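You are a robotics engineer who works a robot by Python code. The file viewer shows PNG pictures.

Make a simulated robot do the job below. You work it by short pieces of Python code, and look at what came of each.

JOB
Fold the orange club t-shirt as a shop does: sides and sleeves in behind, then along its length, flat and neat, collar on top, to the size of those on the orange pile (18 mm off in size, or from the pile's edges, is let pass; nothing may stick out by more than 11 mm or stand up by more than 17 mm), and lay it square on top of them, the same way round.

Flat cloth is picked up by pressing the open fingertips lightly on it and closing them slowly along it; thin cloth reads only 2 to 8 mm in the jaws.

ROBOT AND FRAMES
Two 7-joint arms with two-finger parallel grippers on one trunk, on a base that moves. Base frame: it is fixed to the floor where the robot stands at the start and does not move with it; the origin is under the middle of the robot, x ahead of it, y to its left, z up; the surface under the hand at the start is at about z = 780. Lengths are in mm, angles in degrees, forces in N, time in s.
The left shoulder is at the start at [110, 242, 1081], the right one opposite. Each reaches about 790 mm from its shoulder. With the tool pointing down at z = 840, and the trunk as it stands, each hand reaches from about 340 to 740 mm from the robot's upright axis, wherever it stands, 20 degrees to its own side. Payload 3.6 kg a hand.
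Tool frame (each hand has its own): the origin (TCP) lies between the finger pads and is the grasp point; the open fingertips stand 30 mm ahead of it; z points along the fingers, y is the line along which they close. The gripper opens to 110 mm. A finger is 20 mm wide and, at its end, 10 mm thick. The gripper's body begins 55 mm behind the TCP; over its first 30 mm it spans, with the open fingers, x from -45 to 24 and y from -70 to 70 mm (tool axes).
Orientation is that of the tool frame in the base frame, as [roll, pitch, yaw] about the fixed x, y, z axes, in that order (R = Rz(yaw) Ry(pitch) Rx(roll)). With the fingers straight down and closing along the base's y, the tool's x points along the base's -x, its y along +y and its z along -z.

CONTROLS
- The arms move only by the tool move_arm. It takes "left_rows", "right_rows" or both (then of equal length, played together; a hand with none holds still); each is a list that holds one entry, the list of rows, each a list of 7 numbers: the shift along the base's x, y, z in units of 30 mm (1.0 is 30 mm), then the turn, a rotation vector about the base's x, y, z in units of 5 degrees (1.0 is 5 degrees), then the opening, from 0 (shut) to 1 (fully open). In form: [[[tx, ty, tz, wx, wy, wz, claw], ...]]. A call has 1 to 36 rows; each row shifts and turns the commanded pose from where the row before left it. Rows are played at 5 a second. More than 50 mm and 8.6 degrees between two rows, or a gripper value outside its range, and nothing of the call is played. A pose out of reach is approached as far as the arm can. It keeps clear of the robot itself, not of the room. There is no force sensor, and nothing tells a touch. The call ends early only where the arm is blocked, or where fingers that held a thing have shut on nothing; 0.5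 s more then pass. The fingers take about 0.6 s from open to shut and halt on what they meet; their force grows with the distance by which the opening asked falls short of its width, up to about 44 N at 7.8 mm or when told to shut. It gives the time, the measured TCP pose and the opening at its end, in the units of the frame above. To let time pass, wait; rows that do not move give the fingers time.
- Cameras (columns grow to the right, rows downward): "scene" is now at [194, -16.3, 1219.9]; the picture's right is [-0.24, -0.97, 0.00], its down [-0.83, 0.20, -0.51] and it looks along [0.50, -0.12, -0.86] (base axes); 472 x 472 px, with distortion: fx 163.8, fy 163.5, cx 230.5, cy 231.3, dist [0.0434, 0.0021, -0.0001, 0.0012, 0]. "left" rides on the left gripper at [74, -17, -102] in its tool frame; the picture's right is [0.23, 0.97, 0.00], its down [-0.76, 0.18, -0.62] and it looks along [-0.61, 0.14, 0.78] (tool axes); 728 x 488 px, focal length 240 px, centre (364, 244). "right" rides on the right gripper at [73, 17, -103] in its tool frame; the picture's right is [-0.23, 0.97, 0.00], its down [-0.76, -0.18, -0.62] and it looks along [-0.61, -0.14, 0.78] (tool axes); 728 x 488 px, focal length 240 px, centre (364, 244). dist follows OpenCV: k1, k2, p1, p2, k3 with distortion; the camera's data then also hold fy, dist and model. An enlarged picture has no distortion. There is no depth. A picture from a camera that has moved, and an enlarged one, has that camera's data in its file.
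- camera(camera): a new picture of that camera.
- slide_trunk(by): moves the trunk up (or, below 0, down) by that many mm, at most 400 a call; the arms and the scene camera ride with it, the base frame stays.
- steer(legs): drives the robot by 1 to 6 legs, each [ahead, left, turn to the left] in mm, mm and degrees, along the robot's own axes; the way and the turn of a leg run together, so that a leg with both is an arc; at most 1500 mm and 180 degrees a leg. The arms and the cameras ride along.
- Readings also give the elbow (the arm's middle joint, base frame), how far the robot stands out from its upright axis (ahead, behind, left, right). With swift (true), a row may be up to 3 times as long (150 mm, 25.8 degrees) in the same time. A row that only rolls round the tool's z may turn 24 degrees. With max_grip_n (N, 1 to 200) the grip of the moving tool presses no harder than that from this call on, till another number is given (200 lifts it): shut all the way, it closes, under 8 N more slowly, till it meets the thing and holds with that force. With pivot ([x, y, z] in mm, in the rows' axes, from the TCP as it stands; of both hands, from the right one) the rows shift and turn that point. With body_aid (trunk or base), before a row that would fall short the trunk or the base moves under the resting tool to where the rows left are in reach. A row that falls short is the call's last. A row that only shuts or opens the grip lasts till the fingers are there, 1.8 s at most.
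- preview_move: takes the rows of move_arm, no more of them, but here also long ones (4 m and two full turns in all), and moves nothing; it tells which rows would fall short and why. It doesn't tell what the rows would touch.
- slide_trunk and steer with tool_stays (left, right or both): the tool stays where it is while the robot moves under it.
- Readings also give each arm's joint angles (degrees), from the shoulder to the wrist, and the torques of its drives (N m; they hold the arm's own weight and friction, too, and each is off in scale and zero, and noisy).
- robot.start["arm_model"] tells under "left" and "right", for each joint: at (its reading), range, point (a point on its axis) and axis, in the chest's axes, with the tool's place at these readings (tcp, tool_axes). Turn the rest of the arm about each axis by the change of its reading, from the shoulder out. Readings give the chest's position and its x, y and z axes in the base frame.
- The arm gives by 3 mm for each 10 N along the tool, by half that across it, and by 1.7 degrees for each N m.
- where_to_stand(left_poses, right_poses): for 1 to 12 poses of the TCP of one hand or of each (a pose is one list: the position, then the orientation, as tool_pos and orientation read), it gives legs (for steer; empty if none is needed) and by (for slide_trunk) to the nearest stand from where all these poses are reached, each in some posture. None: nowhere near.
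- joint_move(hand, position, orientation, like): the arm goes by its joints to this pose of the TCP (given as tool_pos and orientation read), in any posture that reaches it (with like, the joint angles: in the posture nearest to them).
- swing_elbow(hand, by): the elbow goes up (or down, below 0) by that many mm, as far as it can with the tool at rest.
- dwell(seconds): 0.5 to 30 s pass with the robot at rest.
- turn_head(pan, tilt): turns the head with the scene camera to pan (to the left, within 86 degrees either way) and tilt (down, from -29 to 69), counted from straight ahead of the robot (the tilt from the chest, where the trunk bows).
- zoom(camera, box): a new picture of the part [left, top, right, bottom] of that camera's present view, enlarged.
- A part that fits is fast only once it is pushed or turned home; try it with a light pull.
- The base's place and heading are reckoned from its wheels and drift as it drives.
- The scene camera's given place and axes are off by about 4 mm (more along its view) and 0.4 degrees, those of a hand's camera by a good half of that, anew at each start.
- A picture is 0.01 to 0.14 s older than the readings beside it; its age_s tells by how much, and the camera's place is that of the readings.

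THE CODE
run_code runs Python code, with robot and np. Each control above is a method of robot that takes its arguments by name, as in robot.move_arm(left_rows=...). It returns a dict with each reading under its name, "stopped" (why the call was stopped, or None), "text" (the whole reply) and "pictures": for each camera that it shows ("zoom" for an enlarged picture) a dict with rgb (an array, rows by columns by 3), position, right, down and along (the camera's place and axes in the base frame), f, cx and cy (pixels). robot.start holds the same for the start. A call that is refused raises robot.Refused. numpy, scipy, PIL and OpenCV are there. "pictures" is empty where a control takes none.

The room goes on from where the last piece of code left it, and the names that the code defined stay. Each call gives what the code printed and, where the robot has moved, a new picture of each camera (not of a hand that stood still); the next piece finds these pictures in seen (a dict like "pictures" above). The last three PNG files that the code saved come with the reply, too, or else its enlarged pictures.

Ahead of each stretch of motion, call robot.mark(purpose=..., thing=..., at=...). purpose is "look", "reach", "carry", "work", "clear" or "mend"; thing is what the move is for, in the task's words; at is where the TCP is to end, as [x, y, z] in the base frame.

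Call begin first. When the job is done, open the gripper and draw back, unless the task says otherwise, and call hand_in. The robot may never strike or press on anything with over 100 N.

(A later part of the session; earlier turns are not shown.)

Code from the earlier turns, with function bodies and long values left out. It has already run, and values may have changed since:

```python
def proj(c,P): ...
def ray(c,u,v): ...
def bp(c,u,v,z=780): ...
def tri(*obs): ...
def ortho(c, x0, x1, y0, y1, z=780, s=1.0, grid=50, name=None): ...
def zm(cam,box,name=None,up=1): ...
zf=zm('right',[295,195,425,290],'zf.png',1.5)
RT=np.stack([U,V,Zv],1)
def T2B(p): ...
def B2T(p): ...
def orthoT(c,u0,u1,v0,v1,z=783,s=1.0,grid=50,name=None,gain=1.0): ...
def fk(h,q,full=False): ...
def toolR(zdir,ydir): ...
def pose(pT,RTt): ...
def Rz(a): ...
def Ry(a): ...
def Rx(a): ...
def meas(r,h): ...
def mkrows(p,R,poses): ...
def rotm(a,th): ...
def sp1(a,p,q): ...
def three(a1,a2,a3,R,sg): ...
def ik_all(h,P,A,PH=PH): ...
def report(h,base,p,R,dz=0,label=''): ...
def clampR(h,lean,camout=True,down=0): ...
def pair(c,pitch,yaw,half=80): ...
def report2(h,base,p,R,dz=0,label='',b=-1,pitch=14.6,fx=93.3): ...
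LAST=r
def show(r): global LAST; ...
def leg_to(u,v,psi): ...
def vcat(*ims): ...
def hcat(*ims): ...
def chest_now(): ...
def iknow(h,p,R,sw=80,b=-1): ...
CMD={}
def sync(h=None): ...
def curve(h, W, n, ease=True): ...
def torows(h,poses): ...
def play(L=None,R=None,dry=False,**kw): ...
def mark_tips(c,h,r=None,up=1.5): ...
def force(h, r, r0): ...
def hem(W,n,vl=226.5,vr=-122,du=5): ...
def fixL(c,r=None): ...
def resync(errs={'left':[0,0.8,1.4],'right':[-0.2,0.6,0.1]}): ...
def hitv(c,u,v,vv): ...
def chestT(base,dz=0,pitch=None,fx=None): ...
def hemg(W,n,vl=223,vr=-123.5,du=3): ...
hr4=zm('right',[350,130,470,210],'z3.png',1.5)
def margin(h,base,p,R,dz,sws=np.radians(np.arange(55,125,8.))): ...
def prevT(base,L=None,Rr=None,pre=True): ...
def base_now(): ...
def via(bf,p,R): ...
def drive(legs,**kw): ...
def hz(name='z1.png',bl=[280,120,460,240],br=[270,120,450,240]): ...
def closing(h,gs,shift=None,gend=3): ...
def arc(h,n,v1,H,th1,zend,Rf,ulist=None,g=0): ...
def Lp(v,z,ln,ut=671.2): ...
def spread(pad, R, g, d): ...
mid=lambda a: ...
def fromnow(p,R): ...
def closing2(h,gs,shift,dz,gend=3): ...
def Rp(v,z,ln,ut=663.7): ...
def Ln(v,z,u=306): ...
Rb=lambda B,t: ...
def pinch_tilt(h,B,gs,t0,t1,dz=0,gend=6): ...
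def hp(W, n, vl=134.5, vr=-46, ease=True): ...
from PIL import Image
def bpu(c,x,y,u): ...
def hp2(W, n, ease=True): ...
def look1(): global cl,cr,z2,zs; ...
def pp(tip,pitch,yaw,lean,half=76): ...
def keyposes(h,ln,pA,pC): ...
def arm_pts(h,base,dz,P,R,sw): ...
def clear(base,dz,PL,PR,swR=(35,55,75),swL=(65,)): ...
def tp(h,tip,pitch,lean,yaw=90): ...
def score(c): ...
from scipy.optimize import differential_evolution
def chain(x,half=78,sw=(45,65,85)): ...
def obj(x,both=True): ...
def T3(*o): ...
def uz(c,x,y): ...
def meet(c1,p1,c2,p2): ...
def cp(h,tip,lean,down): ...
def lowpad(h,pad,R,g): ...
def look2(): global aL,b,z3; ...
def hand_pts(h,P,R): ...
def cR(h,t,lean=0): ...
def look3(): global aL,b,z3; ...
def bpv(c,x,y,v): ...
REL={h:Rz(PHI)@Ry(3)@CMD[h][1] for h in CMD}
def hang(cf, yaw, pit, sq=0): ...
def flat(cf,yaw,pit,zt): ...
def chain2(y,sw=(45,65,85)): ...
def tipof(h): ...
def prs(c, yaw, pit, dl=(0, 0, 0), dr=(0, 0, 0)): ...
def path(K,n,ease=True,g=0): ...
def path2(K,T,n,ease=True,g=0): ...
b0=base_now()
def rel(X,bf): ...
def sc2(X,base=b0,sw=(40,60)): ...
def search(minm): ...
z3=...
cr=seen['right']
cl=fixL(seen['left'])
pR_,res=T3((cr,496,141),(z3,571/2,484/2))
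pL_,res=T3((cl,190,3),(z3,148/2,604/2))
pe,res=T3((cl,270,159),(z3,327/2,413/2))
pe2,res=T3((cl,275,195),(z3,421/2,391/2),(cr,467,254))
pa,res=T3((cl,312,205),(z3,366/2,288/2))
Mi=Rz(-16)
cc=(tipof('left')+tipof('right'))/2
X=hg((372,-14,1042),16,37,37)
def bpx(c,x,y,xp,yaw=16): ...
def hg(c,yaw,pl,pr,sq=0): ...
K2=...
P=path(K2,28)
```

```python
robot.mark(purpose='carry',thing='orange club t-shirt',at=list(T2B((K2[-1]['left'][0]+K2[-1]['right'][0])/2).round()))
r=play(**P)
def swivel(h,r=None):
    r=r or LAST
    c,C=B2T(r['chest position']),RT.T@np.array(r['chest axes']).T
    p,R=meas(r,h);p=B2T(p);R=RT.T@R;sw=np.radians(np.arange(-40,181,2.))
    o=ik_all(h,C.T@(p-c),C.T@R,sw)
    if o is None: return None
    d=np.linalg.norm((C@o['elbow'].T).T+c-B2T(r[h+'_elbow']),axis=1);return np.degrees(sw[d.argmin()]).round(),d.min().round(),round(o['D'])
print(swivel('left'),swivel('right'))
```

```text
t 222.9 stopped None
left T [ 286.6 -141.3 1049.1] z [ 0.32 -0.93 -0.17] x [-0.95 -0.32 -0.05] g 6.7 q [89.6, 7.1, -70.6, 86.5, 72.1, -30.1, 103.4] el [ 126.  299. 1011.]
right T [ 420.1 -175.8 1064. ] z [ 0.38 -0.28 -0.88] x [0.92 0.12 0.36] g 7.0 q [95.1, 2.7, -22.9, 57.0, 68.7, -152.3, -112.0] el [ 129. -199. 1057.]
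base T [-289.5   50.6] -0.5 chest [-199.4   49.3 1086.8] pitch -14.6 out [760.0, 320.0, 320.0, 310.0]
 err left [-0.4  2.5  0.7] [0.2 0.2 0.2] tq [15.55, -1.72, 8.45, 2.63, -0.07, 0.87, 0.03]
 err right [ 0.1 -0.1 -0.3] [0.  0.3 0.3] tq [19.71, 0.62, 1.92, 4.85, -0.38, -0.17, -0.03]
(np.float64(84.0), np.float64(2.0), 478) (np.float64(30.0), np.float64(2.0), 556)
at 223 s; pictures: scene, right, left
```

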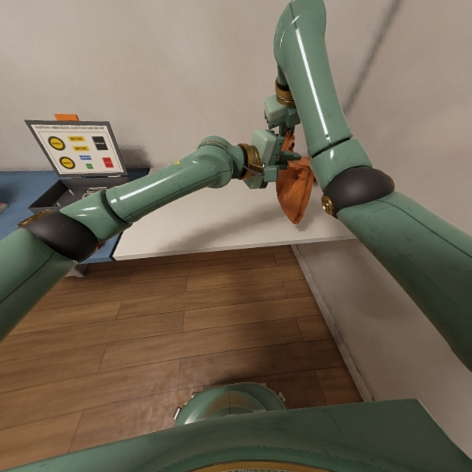

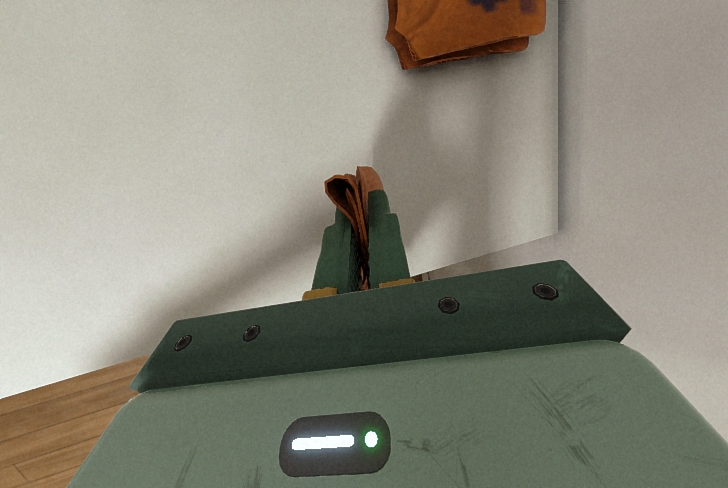

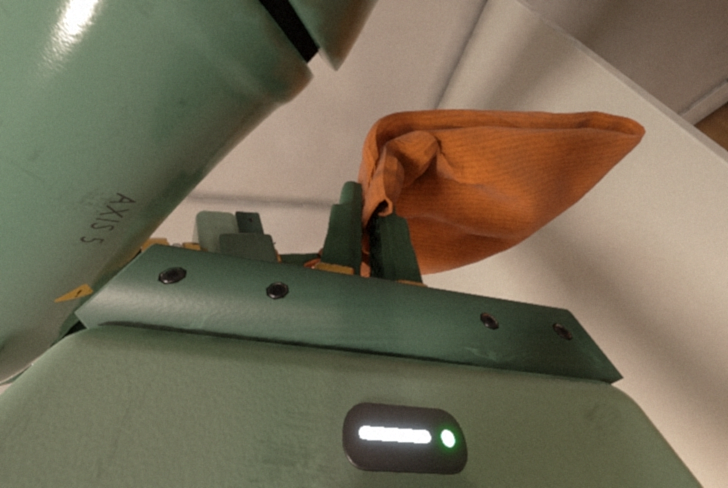

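```python
z3=zm('scene',[250,125,340,235],'z3.png',up=2)
zl=zm('left',[340,80,660,290],'z1.png',up=2)
zr=zm('right',[360,0,570,110],'z2.png',up=2)
```

```text
at 223 s; pictures: z3.png, z1.png, z2.png
```

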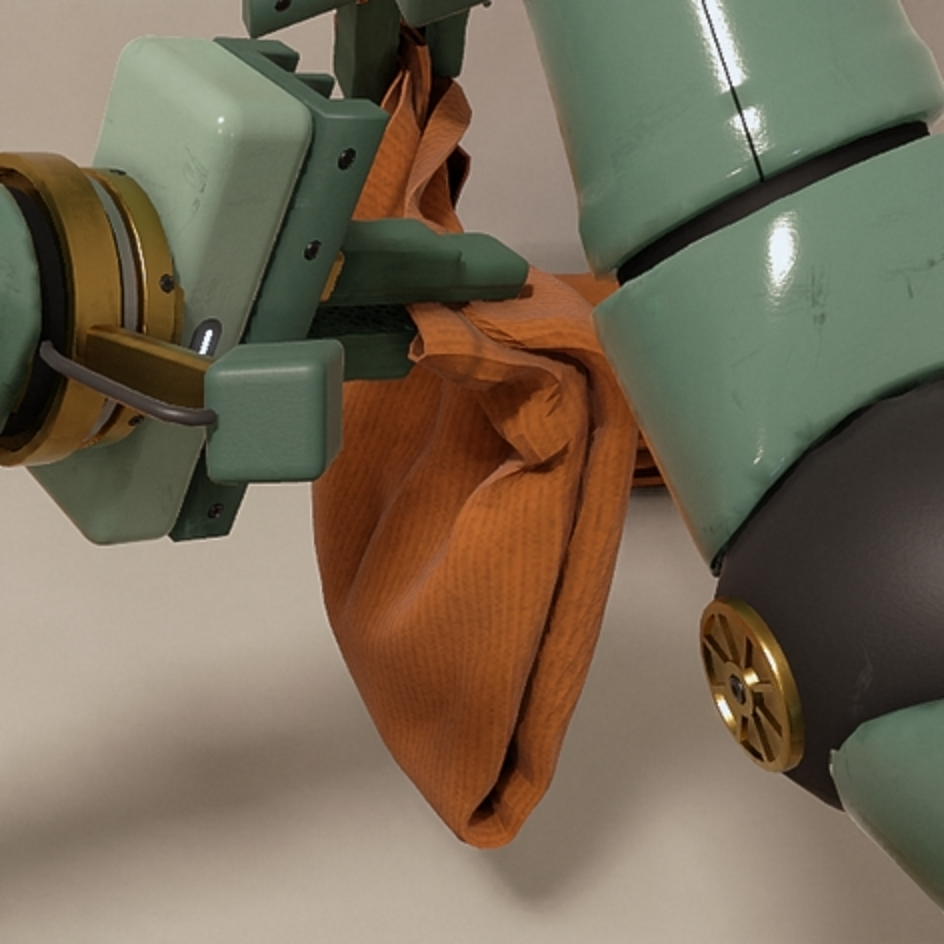

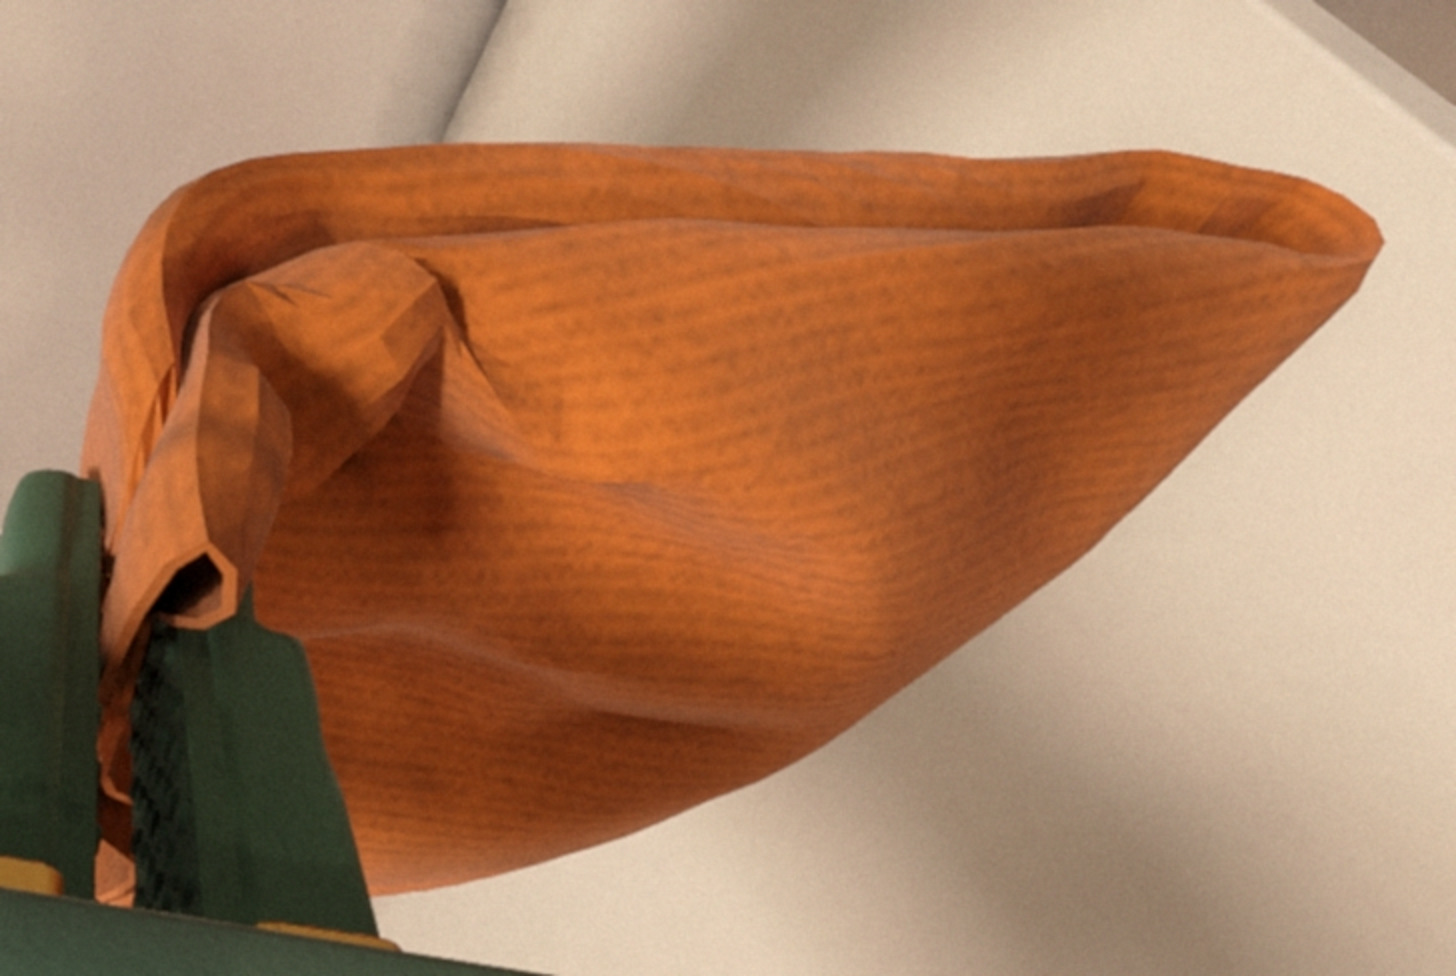

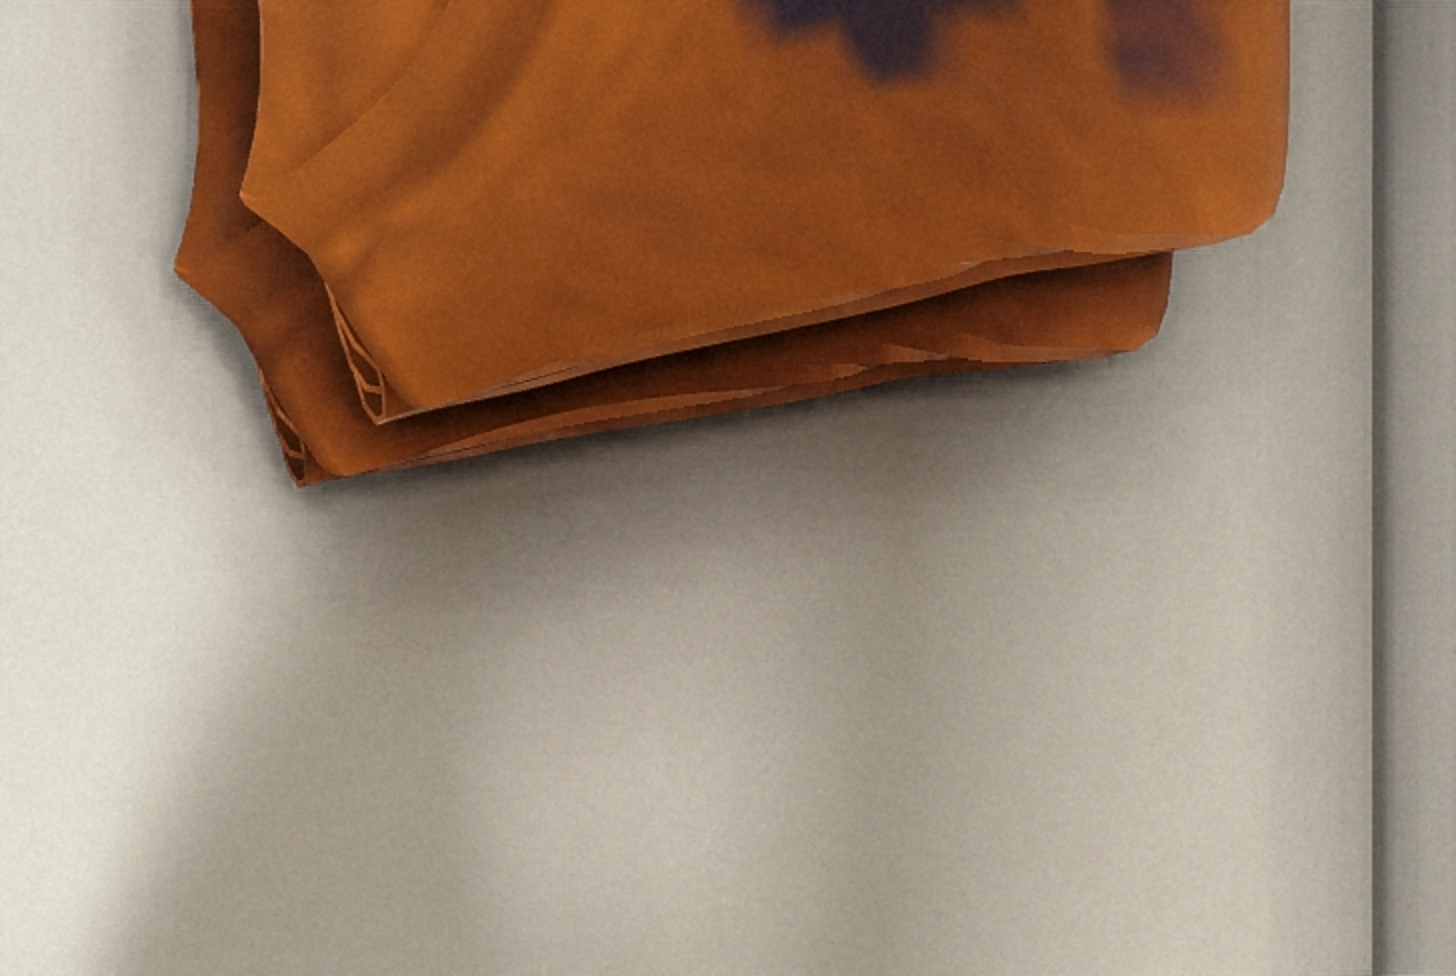

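```python
zL=fixL(zl)
print('near corner',T3((zL,1383/2,242/2),(z3,490/2,849/2)))
print('near edge top',T3((zL,1120/2,228/2),(z3,520/2,745/2)))
print('kink',T3((zL,440/2,320/2),(z3,530/2,465/2)))
print('belly',T3((zL,870/2,600/2),(z3,385/2,625/2)))
print('tips',tipof('left'),tipof('right'))
for u in (300,340,364,400,440,465): print(u,bpu(z3,314/2,500/2,u),bpu(z3,330/2,620/2,u),bpu(z3,410/2,775/2,u))
cr=seen['right']
orthoT(cr,250,750,-680,-150,z=812,s=2,grid=25,name='o.png')
```

```text
near corner (array([ 236.1, -191.1,  880.7]), array([3.8, 3.8]))
near edge top (array([ 240.7, -190.2,  923.5]), array([3.7, 3.7]))
kink (array([ 258.3, -173.4, 1015.8]), array([1.4, 1.4]))
belly (array([ 272.8, -150.7,  952.2]), array([1.6, 1.6]))
tips [ 296.5        -171.77837084 1043.41670962] [ 431.5        -184.21690426 1037.91772366]
300 [ 300.  -130.5  983.2] [ 300.  -146.3  935.3] [ 300.  -195.1  858. ]
340 [ 340.  -148.3  957. ] [ 340.  -165.7  904.1] [ 340.  -219.6  818.7]
364 [ 364.  -158.9  941.3] [ 364.  -177.3  885.4] [ 364.  -234.2  795.2]
400 [ 400.  -174.9  917.8] [ 400.  -194.7  857.4] [ 400.  -256.2  759.9]
440 [ 440.  -192.6  891.6] [ 440.  -214.1  826.2] [ 440.  -280.7  720.7]
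465 [ 465.  -203.7  875.2] [ 465.  -226.2  806.7] [ 465.  -296.   696.2]
at 223 s; pictures: o.png
```

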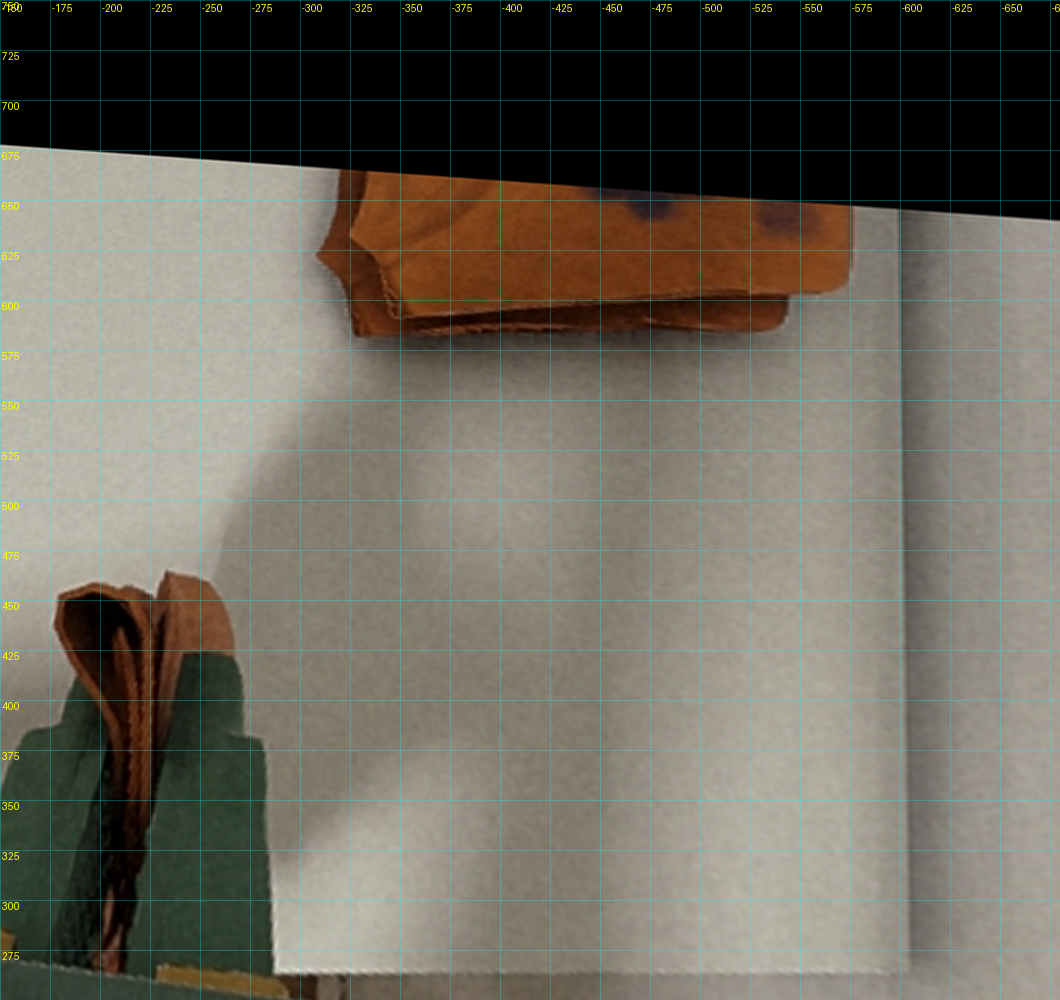

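```python
def tips_pose(tl,tr,pl,pr,yaw=90):
    out={}
    for h,t,p in (('left',tl,pl),('right',tr,pr)):
        R=Rz(yaw)@Ry(p)@REL[h];out[h]=(np.array(t,float)-30*R[:,2],R)
    return out
def landing(pl,pr,dz=0,vf=-584,uc=701):
    return tips_pose((uc-55.5,vf+31+(pl-170)*0.2,1016+dz-(pl-170)*0.25),(uc+79.5,vf+19+(pr-108)*0.25,1011+dz),pl,pr)
def final(pl,pr,vf=-575,uc=701):
    return tips_pose((uc-55.5,vf+203,838),(uc+79.5,vf+189,840),pl,pr)
cur={h:(CMD[h][0],CMD[h][1]) for h in CMD}
c=clear(b0,0,cur['left'],cur['right'],(30,),(84,));print('now',c[0].round(),c[1:])
def clr(base,X,sw): return clear(base,0,X['left'],X['right'],sw,(84,))
for sw in ((30,),(45,),(60,)):
  for umax in (45,62):
    def ob(y):
        bs=tuple(y[:3]);return -min(score(clr(bs,landing(y[3],y[4]),sw)),score(clr(bs,final(y[5],y[6]),sw)),22)+0.15*max(0,y[3]-y[4]-25)+0.15*max(0,y[5]-y[6]-20)
    o=differential_evolution(ob,[(20,umax),(-260,-60),(-30,15),(150,195),(95,140),(130,160),(95,140)],seed=1,maxiter=60,popsize=8,tol=0.01,polish=False)
    y=o.x;print(sw,y.round(),round(-o.fun))
    for X in (landing(y[3],y[4]),final(y[5],y[6])):
        c=clr(tuple(y[:3]),X,sw);print('   ',c[0].round().astype(int).tolist(),round(c[1]),round(c[2]),round(c[3]))
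```

```text
now [[ 20. 368. 373.  10.]] (np.float64(477.6049951467469), np.float64(552.4316972179959), np.float64(29.873849959073837))
(30,) [  42. -232.   -1.  177.  113.  131.   99.] 11
    [[19, 32, 24, 28]] 548 559 12
    [[19, 84, 24, 21]] 491 561 33
(30,) [  43. -223.   -2.  173.  110.  131.   99.] 11
    [[19, 29, 24, 30]] 551 561 11
    [[19, 92, 24, 21]] 491 560 32
(45,) [  44. -218.   -1.  183.  122.  131.  103.] 12
    [[19, 31, 24, 29]] 557 554 9
    [[19, 98, 24, 26]] 495 560 31
(45,) [  50. -214.   -3.  186.  124.  130.  102.] 12
    [[19, 37, 24, 29]] 550 555 12
    [[19, 99, 24, 25]] 486 560 32
(60,) [  44. -211.   -2.  187.  130.  130.  101.] 12
    [[19, 31, 24, 32]] 560 556 9
    [[29, 83, 24, 31]] 495 561 31
(60,) [  52. -193.   -4.  183.  126.  130.  106.] 13
    [[19, 30, 24, 35]] 556 556 9
    [[19, 100, 24, 29]] 491 561 30
at 223 s; pictures: none, as the robot has not moved
```

```python
def lay_keys(vf=-584,uc=701,pl=(177,165,150,135),pr=(113,108,104,101),vend=-575):
    K=[landing(pl[0],pr[0],12,vf,uc)]
    K.append(tips_pose((uc-55.5,vf+78,972),(uc+79.5,vf+64,968),pl[1],pr[1]))
    K.append(tips_pose((uc-55.5,vf+145,905),(uc+79.5,vf+131,903),pl[2],pr[2]))
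    K.append(final(pl[3],pr[3],vend,uc))
    return K
for S1 in ((45,-215,-3),(48,-205,-5)):
    K=lay_keys();X=K[-1]
    K.append({h:(X[h][0]+[-12,45,18],X[h][1]) for h in X})
    print(S1,[None if (c:=clr(S1,k,(35,))) is None else (c[0][0].round().astype(int).tolist(),round(c[1]),round(c[2]),round(c[3])) for k in K])
    Kv=[rel(k,S1) for k in K]
    P=path(Kv,30,False);play(**P,dry=True)
```

```text
(45, -215, -3) [([21, 35, 24, 32], 547, 567, 12), ([24, 49, 24, 34], 523, 558, 20), ([23, 80, 24, 28], 498, 556, 29), ([24, 98, 24, 21], 484, 566, 35), ([23, 98, 36, 16], 449, 564, 44)]
PREVIEW every row is in reach
(48, -205, -5) [([19, 35, 24, 33], 543, 573, 14), ([24, 57, 24, 32], 518, 564, 22), ([23, 88, 24, 26], 492, 561, 31), ([24, 104, 24, 19], 477, 570, 37), ([23, 104, 36, 14], 442, 567, 45)]
PREVIEW every row is in reach
at 223 s; pictures: scene
```

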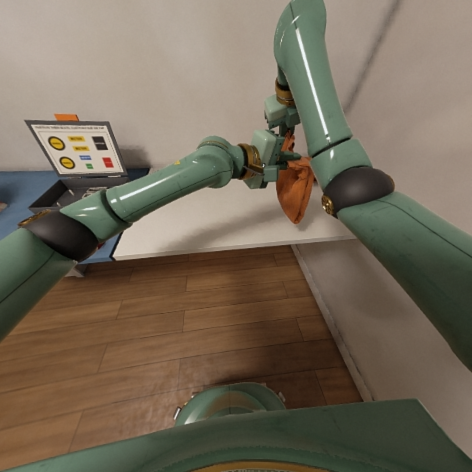

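```python
S1=(48,-215,-3)
robot.mark(purpose='carry',thing='orange club t-shirt',at=list(T2B([668,-478,1056]).round()))
r=drive([leg_to(*S1)])
print(swivel('left'),swivel('right'),tipof('left').round(1),tipof('right').round(1))
z3=zm('scene',[225,130,345,260],'z3.png',up=2)
```

```text
t 229.8 stopped None
left T [ 619.1 -435.9 1049. ] z [ 0.27 -0.95 -0.17] x [-0.96 -0.27 -0.05] g 6.7 q [89.6, 7.2, -70.6, 86.6, 72.1, -30.1, 103.4] el [ 481.   11. 1011.]
right T [ 750.4 -478.4 1064.5] z [ 0.37 -0.3  -0.88] x [0.93 0.08 0.36] g 7.0 q [95.2, 2.8, -22.9, 56.9, 68.7, -152.2, -112.1] el [ 459. -486. 1058.]
base T [  53.9 -219.6] -3.4 chest [ 143.2 -221.8 1086.8] pitch -14.6 out [760.0, 300.0, 320.0, 310.0]
(np.float64(84.0), np.float64(2.0), 478) (np.float64(30.0), np.float64(2.0), 556) [ 627.6 -466.8 1043.2] [ 761.2 -487.4 1038.4]
at 230 s; pictures: scene, right, left, z3.png
```

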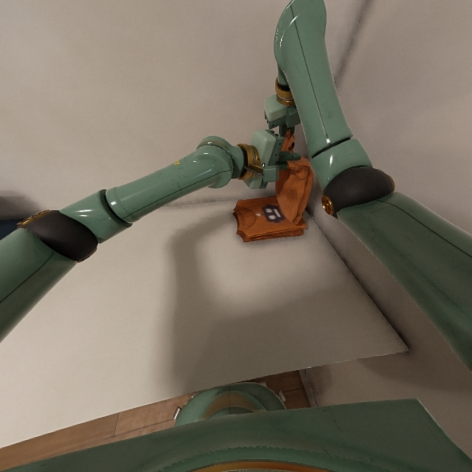

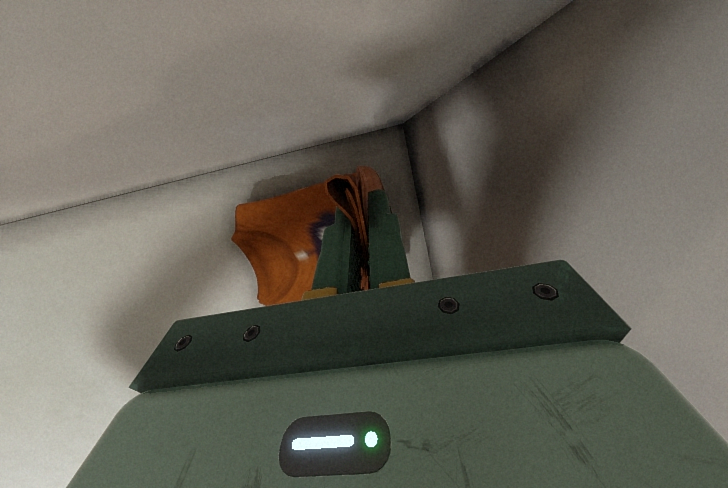

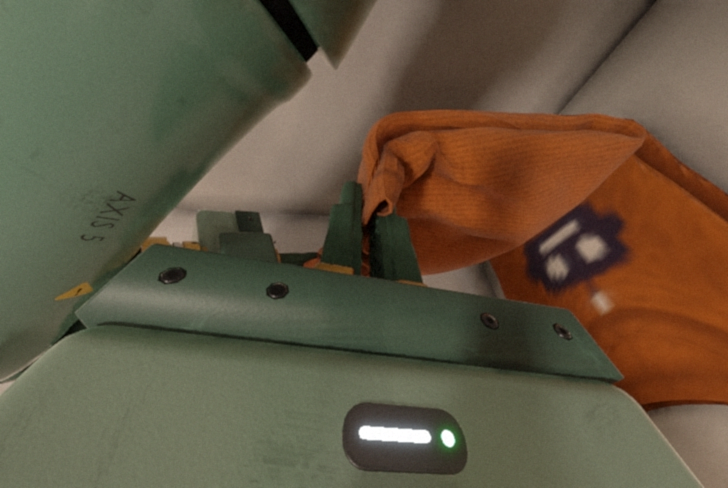

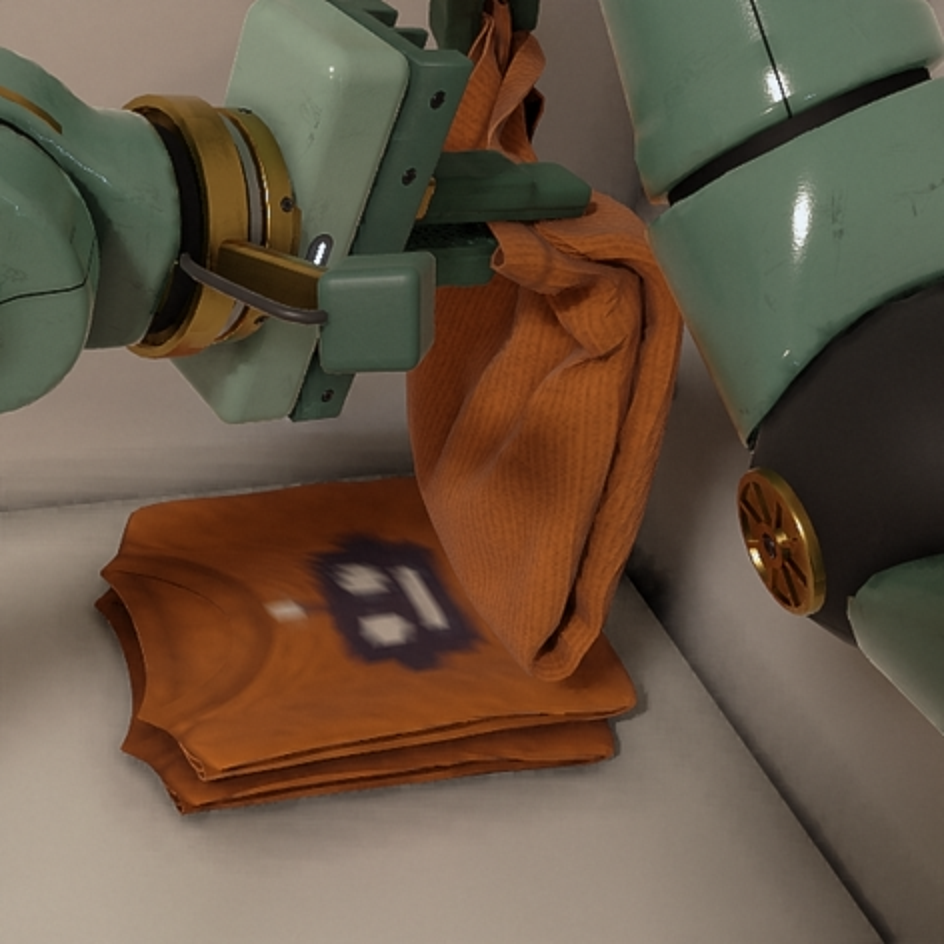

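```python
zs0=zm('scene',[228,188,316,248],'z3.png',up=3)
zr=zm('right',[205,110,445,315],'z2.png',up=2)
zl=zm('left',[470,90,728,420],'z1.png',up=2);zL=fixL(zl)
for n in ('z1.png','z2.png','z3.png'):
    A=np.asarray(Image.open(n)).astype(float);Image.fromarray(np.clip((A/255)**0.7*290,0,255).astype(np.uint8)).save(n)
```

```text
at 230 s; pictures: z1.png, z2.png, z3.png
```

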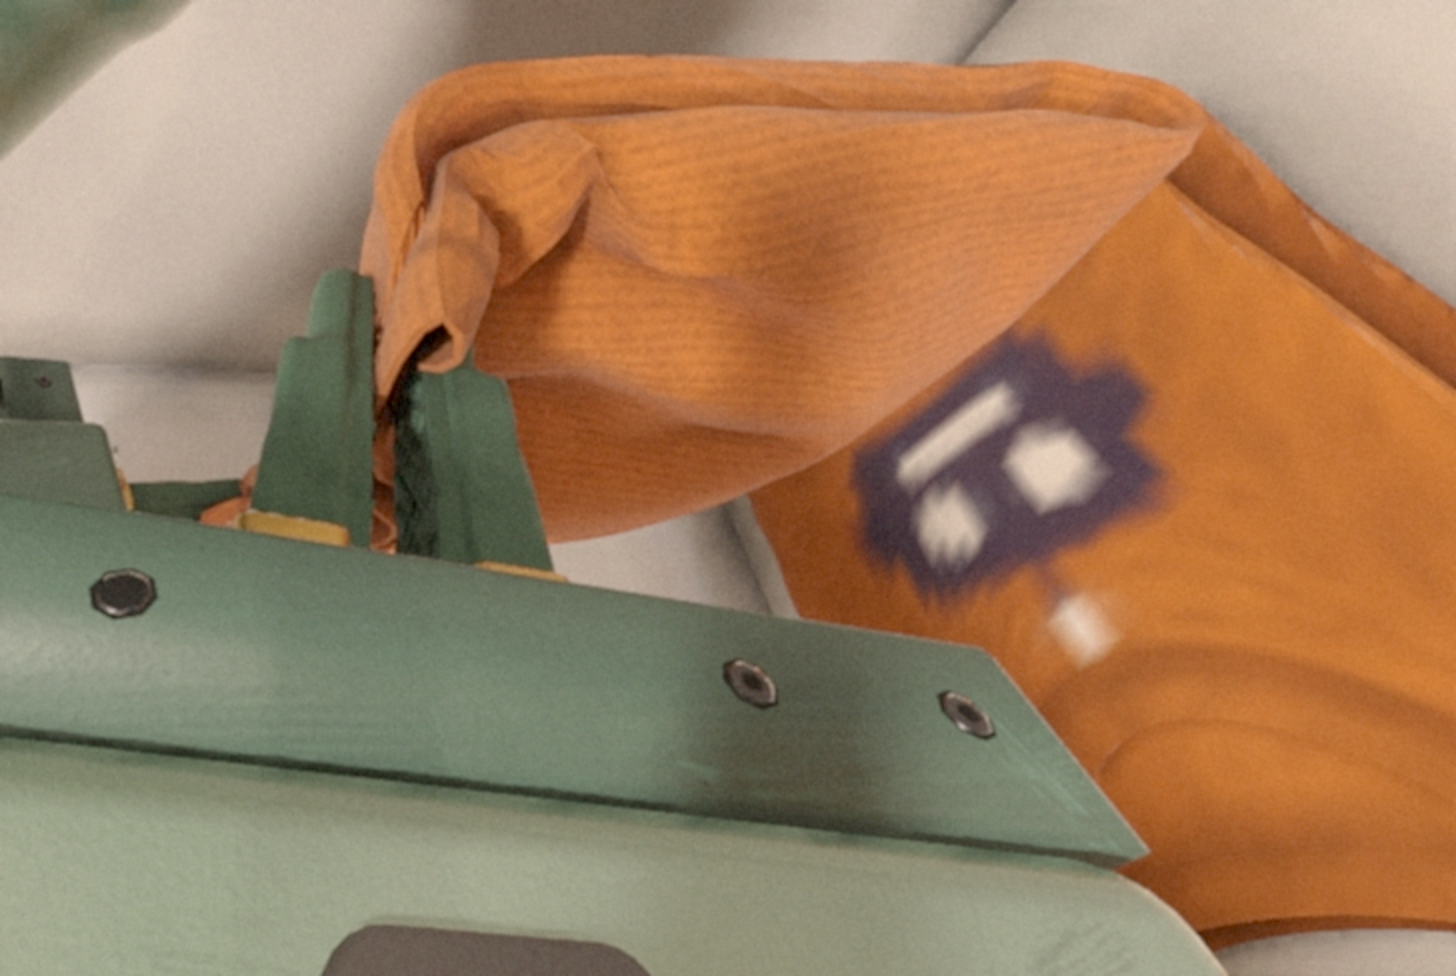

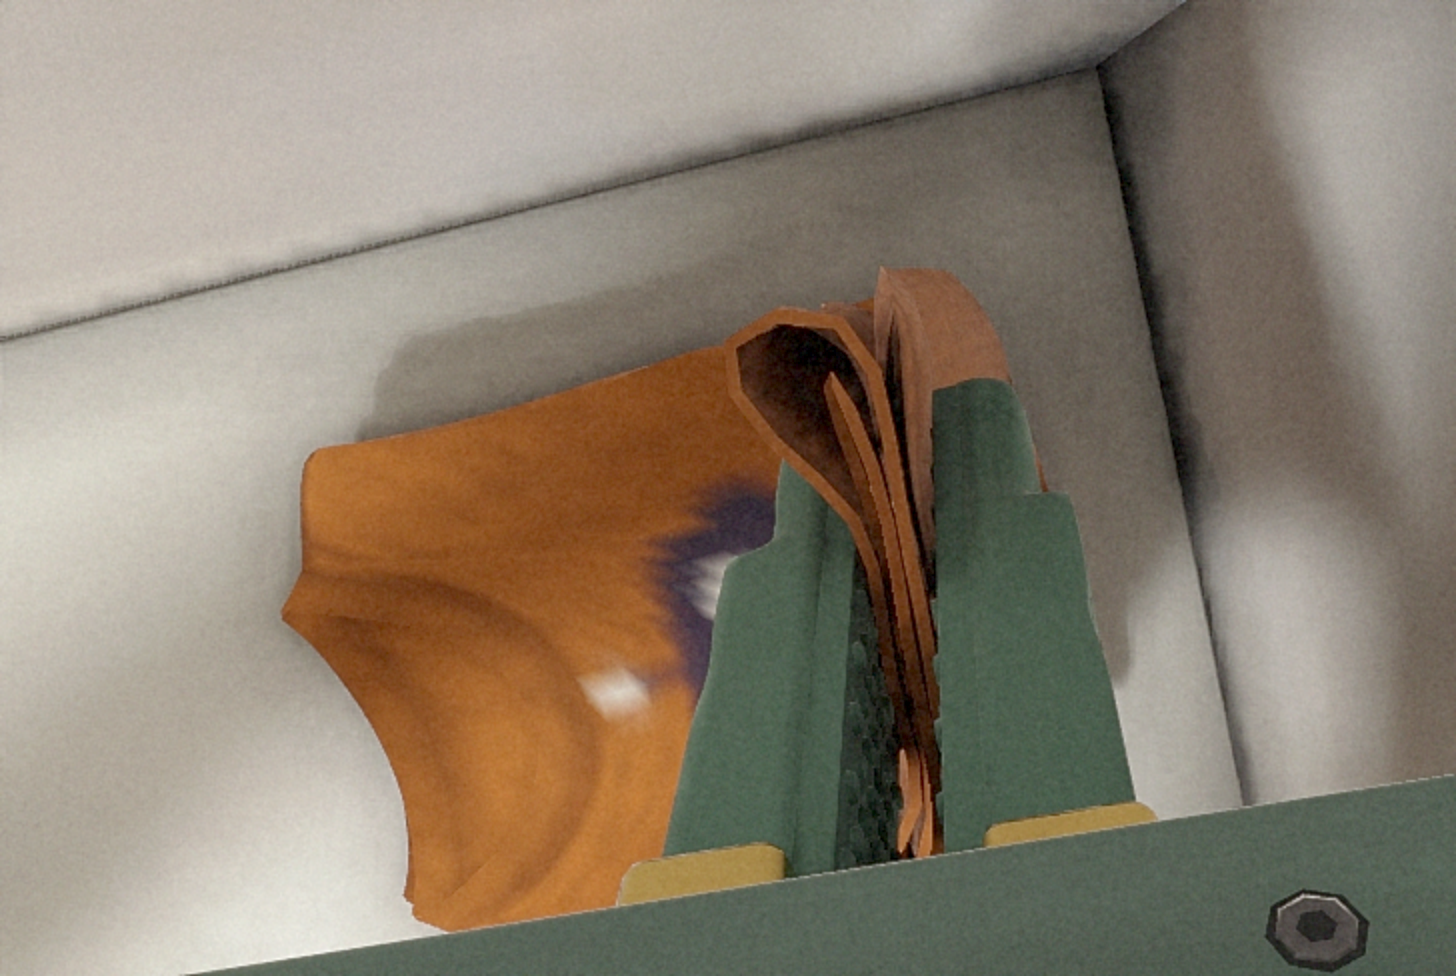

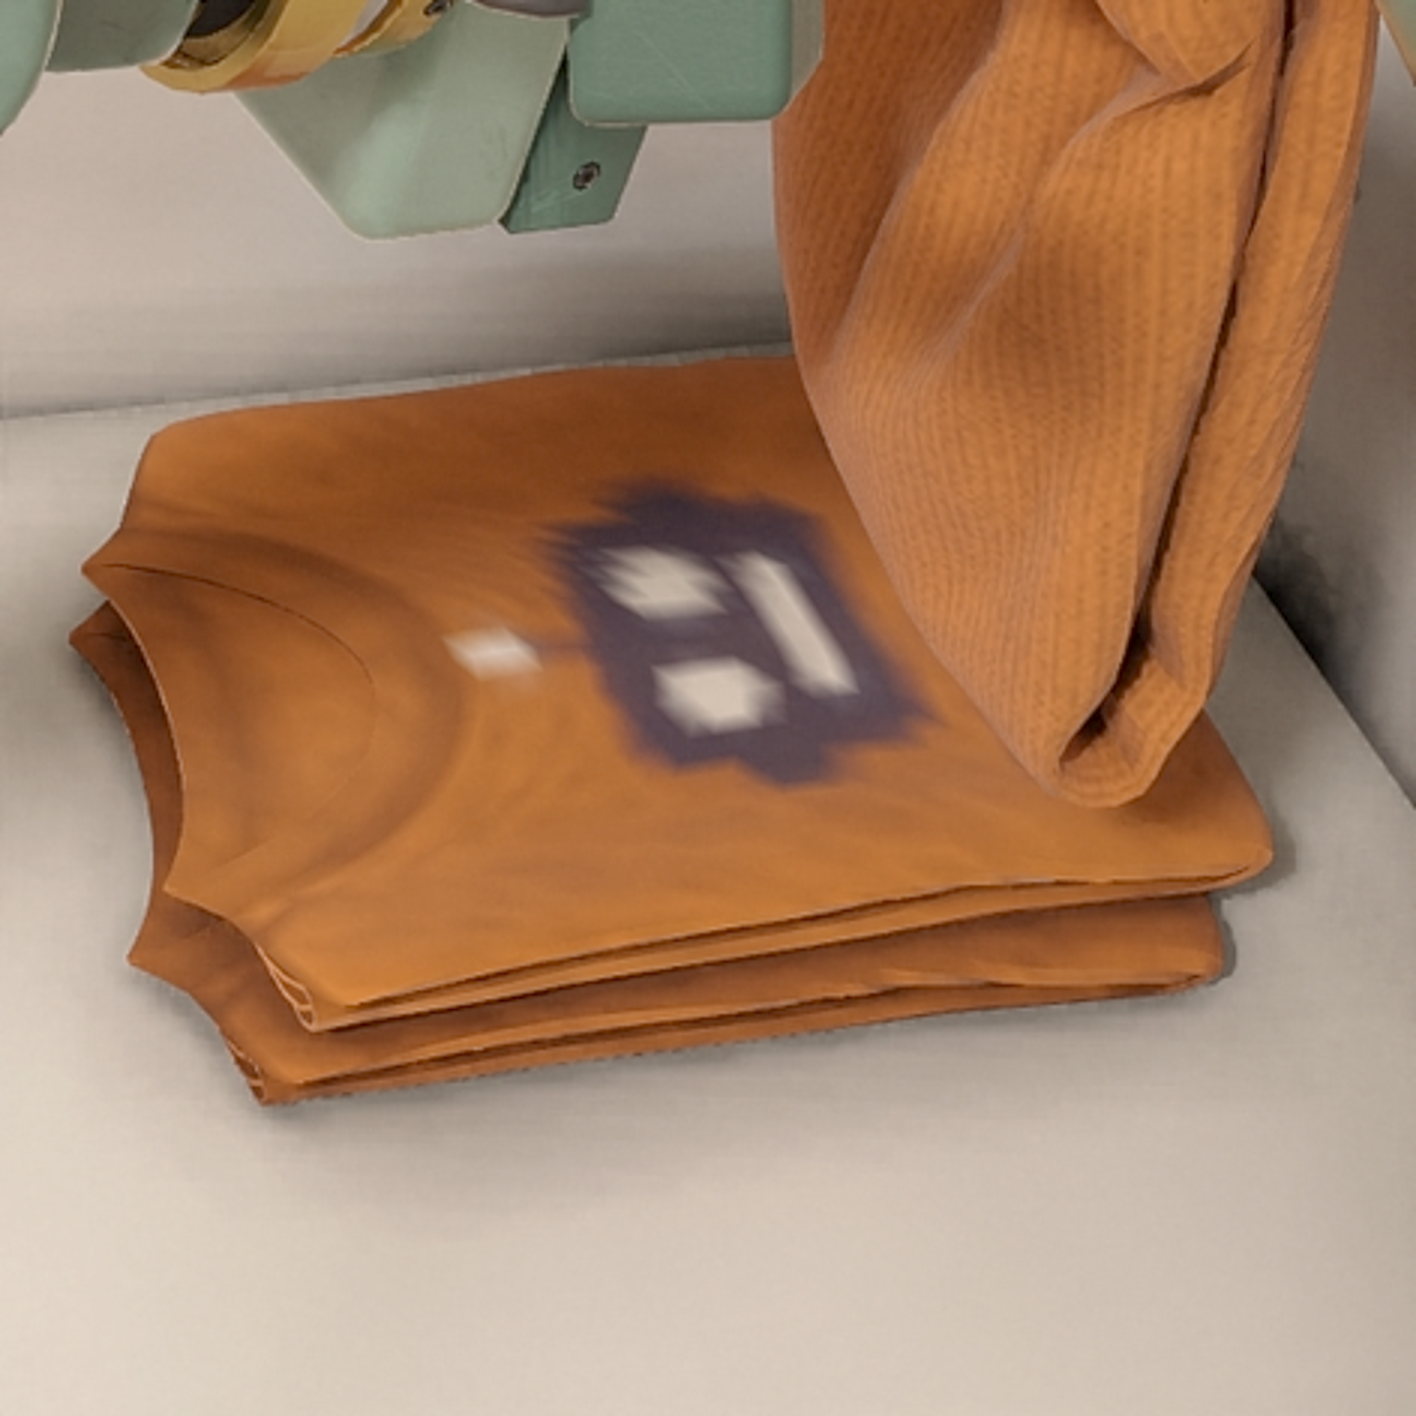

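```python
print('far tip',T3((zs0,83/3,568/3),(zr,282/2,614/2)))
print('near tip',T3((zs0,165/3,888/3),(zr,413/2,914/2)))
print('antenna',T3((zs0,493/3,652/3),(zr,614/2,693/2)),T3((zs0,493/3,652/3),(zL,1084/2,628/2)),T3((zr,614/2,693/2),(zL,1084/2,628/2)))
print('far shoulder',T3((zs0,155/3,432/3),(zr,310/2,452/2)))
print('near eye',T3((zs0,718/3,695/3),(zL,1052/2,466/2)))
print('tbl corner R',B2T(bp(zr,1098/2,67/2,779)).round(1),B2T(bp(zr,1240/2,800/2,779)).round(1),B2T(bp(zr,0,343/2,779)).round(1))
print('tbl S',B2T(bp(zs0,1254/3,578/3,779)).round(1),B2T(bp(zs0,1415/3,805/3,779)).round(1),B2T(bp(zs0,0,418/3,779)).round(1))
print('hang corner',T3((zs0,1100/3,806/3),(zL,1203/2,118/2)))
a=orthoT(zs0,560,860,-660,-290,z=812,s=2.5,grid=25,gain=1.4);b_=orthoT(zr,560,860,-660,-290,z=812,s=2.5,grid=25,gain=1.4)
hcat(a,b_).save('o.png')
print(B2T(zs0['position']),B2T(zr['position']),B2T(zL['position']))
```

```text
far tip (array([ 740.5, -329.8,  813.5]), array([1.7, 1.7]))
near tip (array([ 635.1, -329.6,  813. ]), array([2.4, 2.4]))
antenna (array([ 688.1, -415.4,  821.1]), array([1.5, 1.5])) (array([ 668. , -406.7,  840.4]), array([1., 1.])) (array([ 685.1, -414.6,  810.1]), array([1.1, 1.1]))
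far shoulder (array([ 783.8, -356. ,  817.6]), array([1.8, 1.8]))
near eye (array([ 650.8, -451.1,  837.1]), array([0.3, 0.3]))
tbl corner R [ 839.2 -636.4  779. ] [ 553.3 -636.4  779. ] [ 837.  -276.6  779. ]
tbl S [ 727.5 -634.3  779. ] [ 644.2 -634.   779. ] [ 847.1 -324.4  779. ]
hang corner (array([ 565.8, -483.4,  881.3]), array([3.2, 3.2]))
[ 257.83880817 -237.28706033 1234.5       ] [ 780.02688798 -458.275882   1185.2       ] [ 525.08052632 -359.64852174 1080.26167978]
at 230 s; pictures: o.png
```

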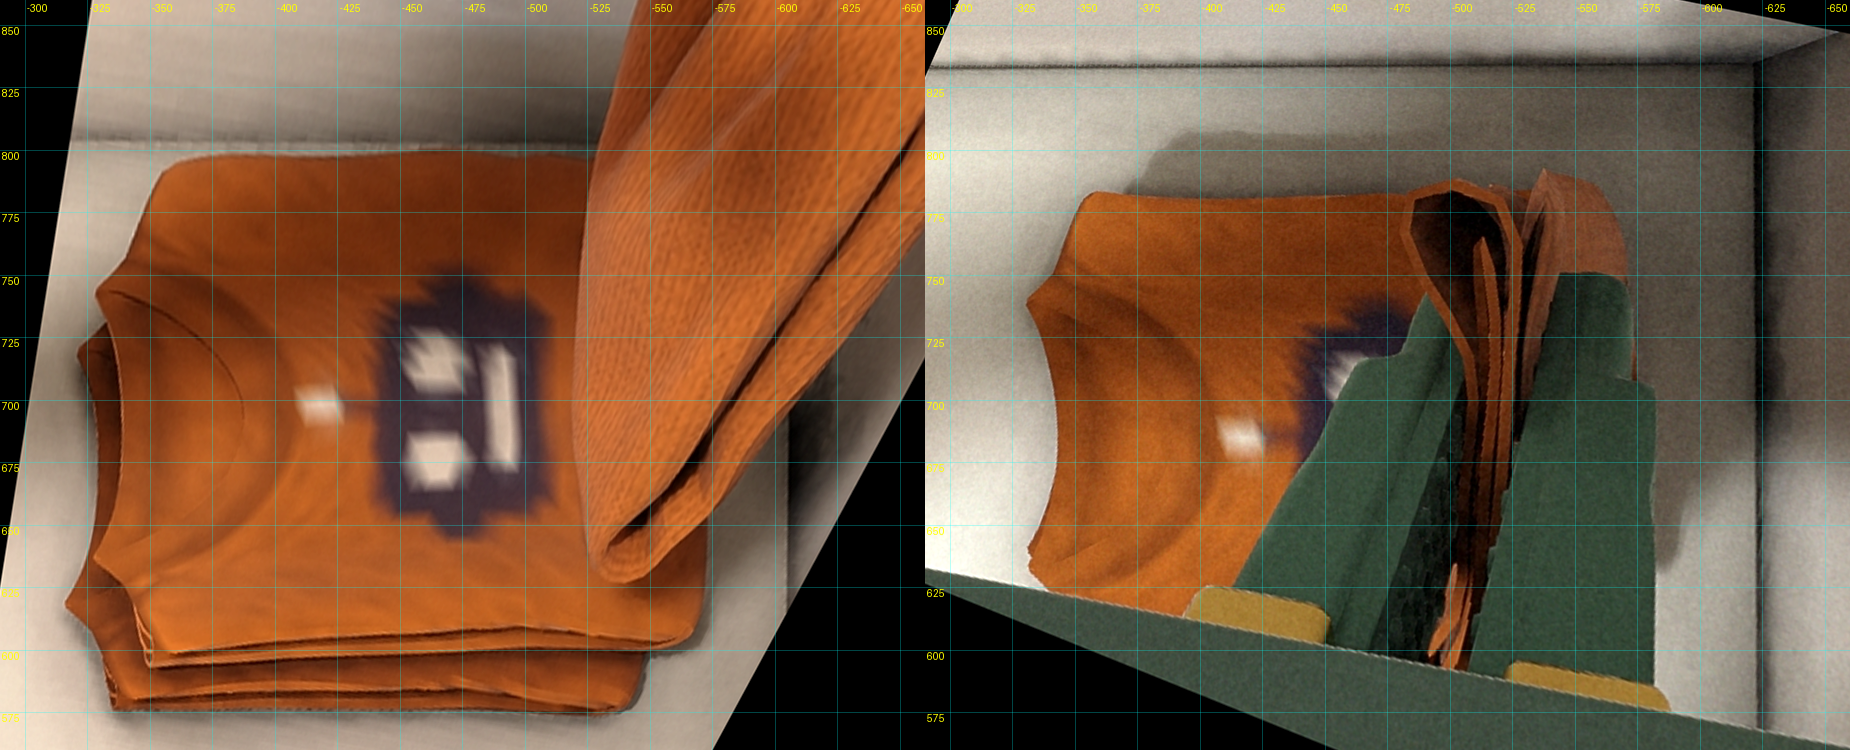

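```python
cl=fixL(seen['left'])
a=orthoT(cl,560,860,-660,-290,z=817,s=2.5,grid=25,gain=1.4);b_=orthoT(zr,560,860,-660,-290,z=817,s=2.5,grid=25,gain=1.4)
c_=orthoT(hr4,560,860,-660,-290,z=817,s=2.5,grid=25,gain=1.2);d_=orthoT(zf,560,860,-660,-290,z=817,s=2.5,grid=25,gain=1.2)
vcat(hcat(a,b_),hcat(c_,d_)).save('o.png')
Image.fromarray(hr4['rgb']).resize((1456,976),Image.BICUBIC).save('z1.png')
```

```text
at 230 s; pictures: o.png, z1.png
```

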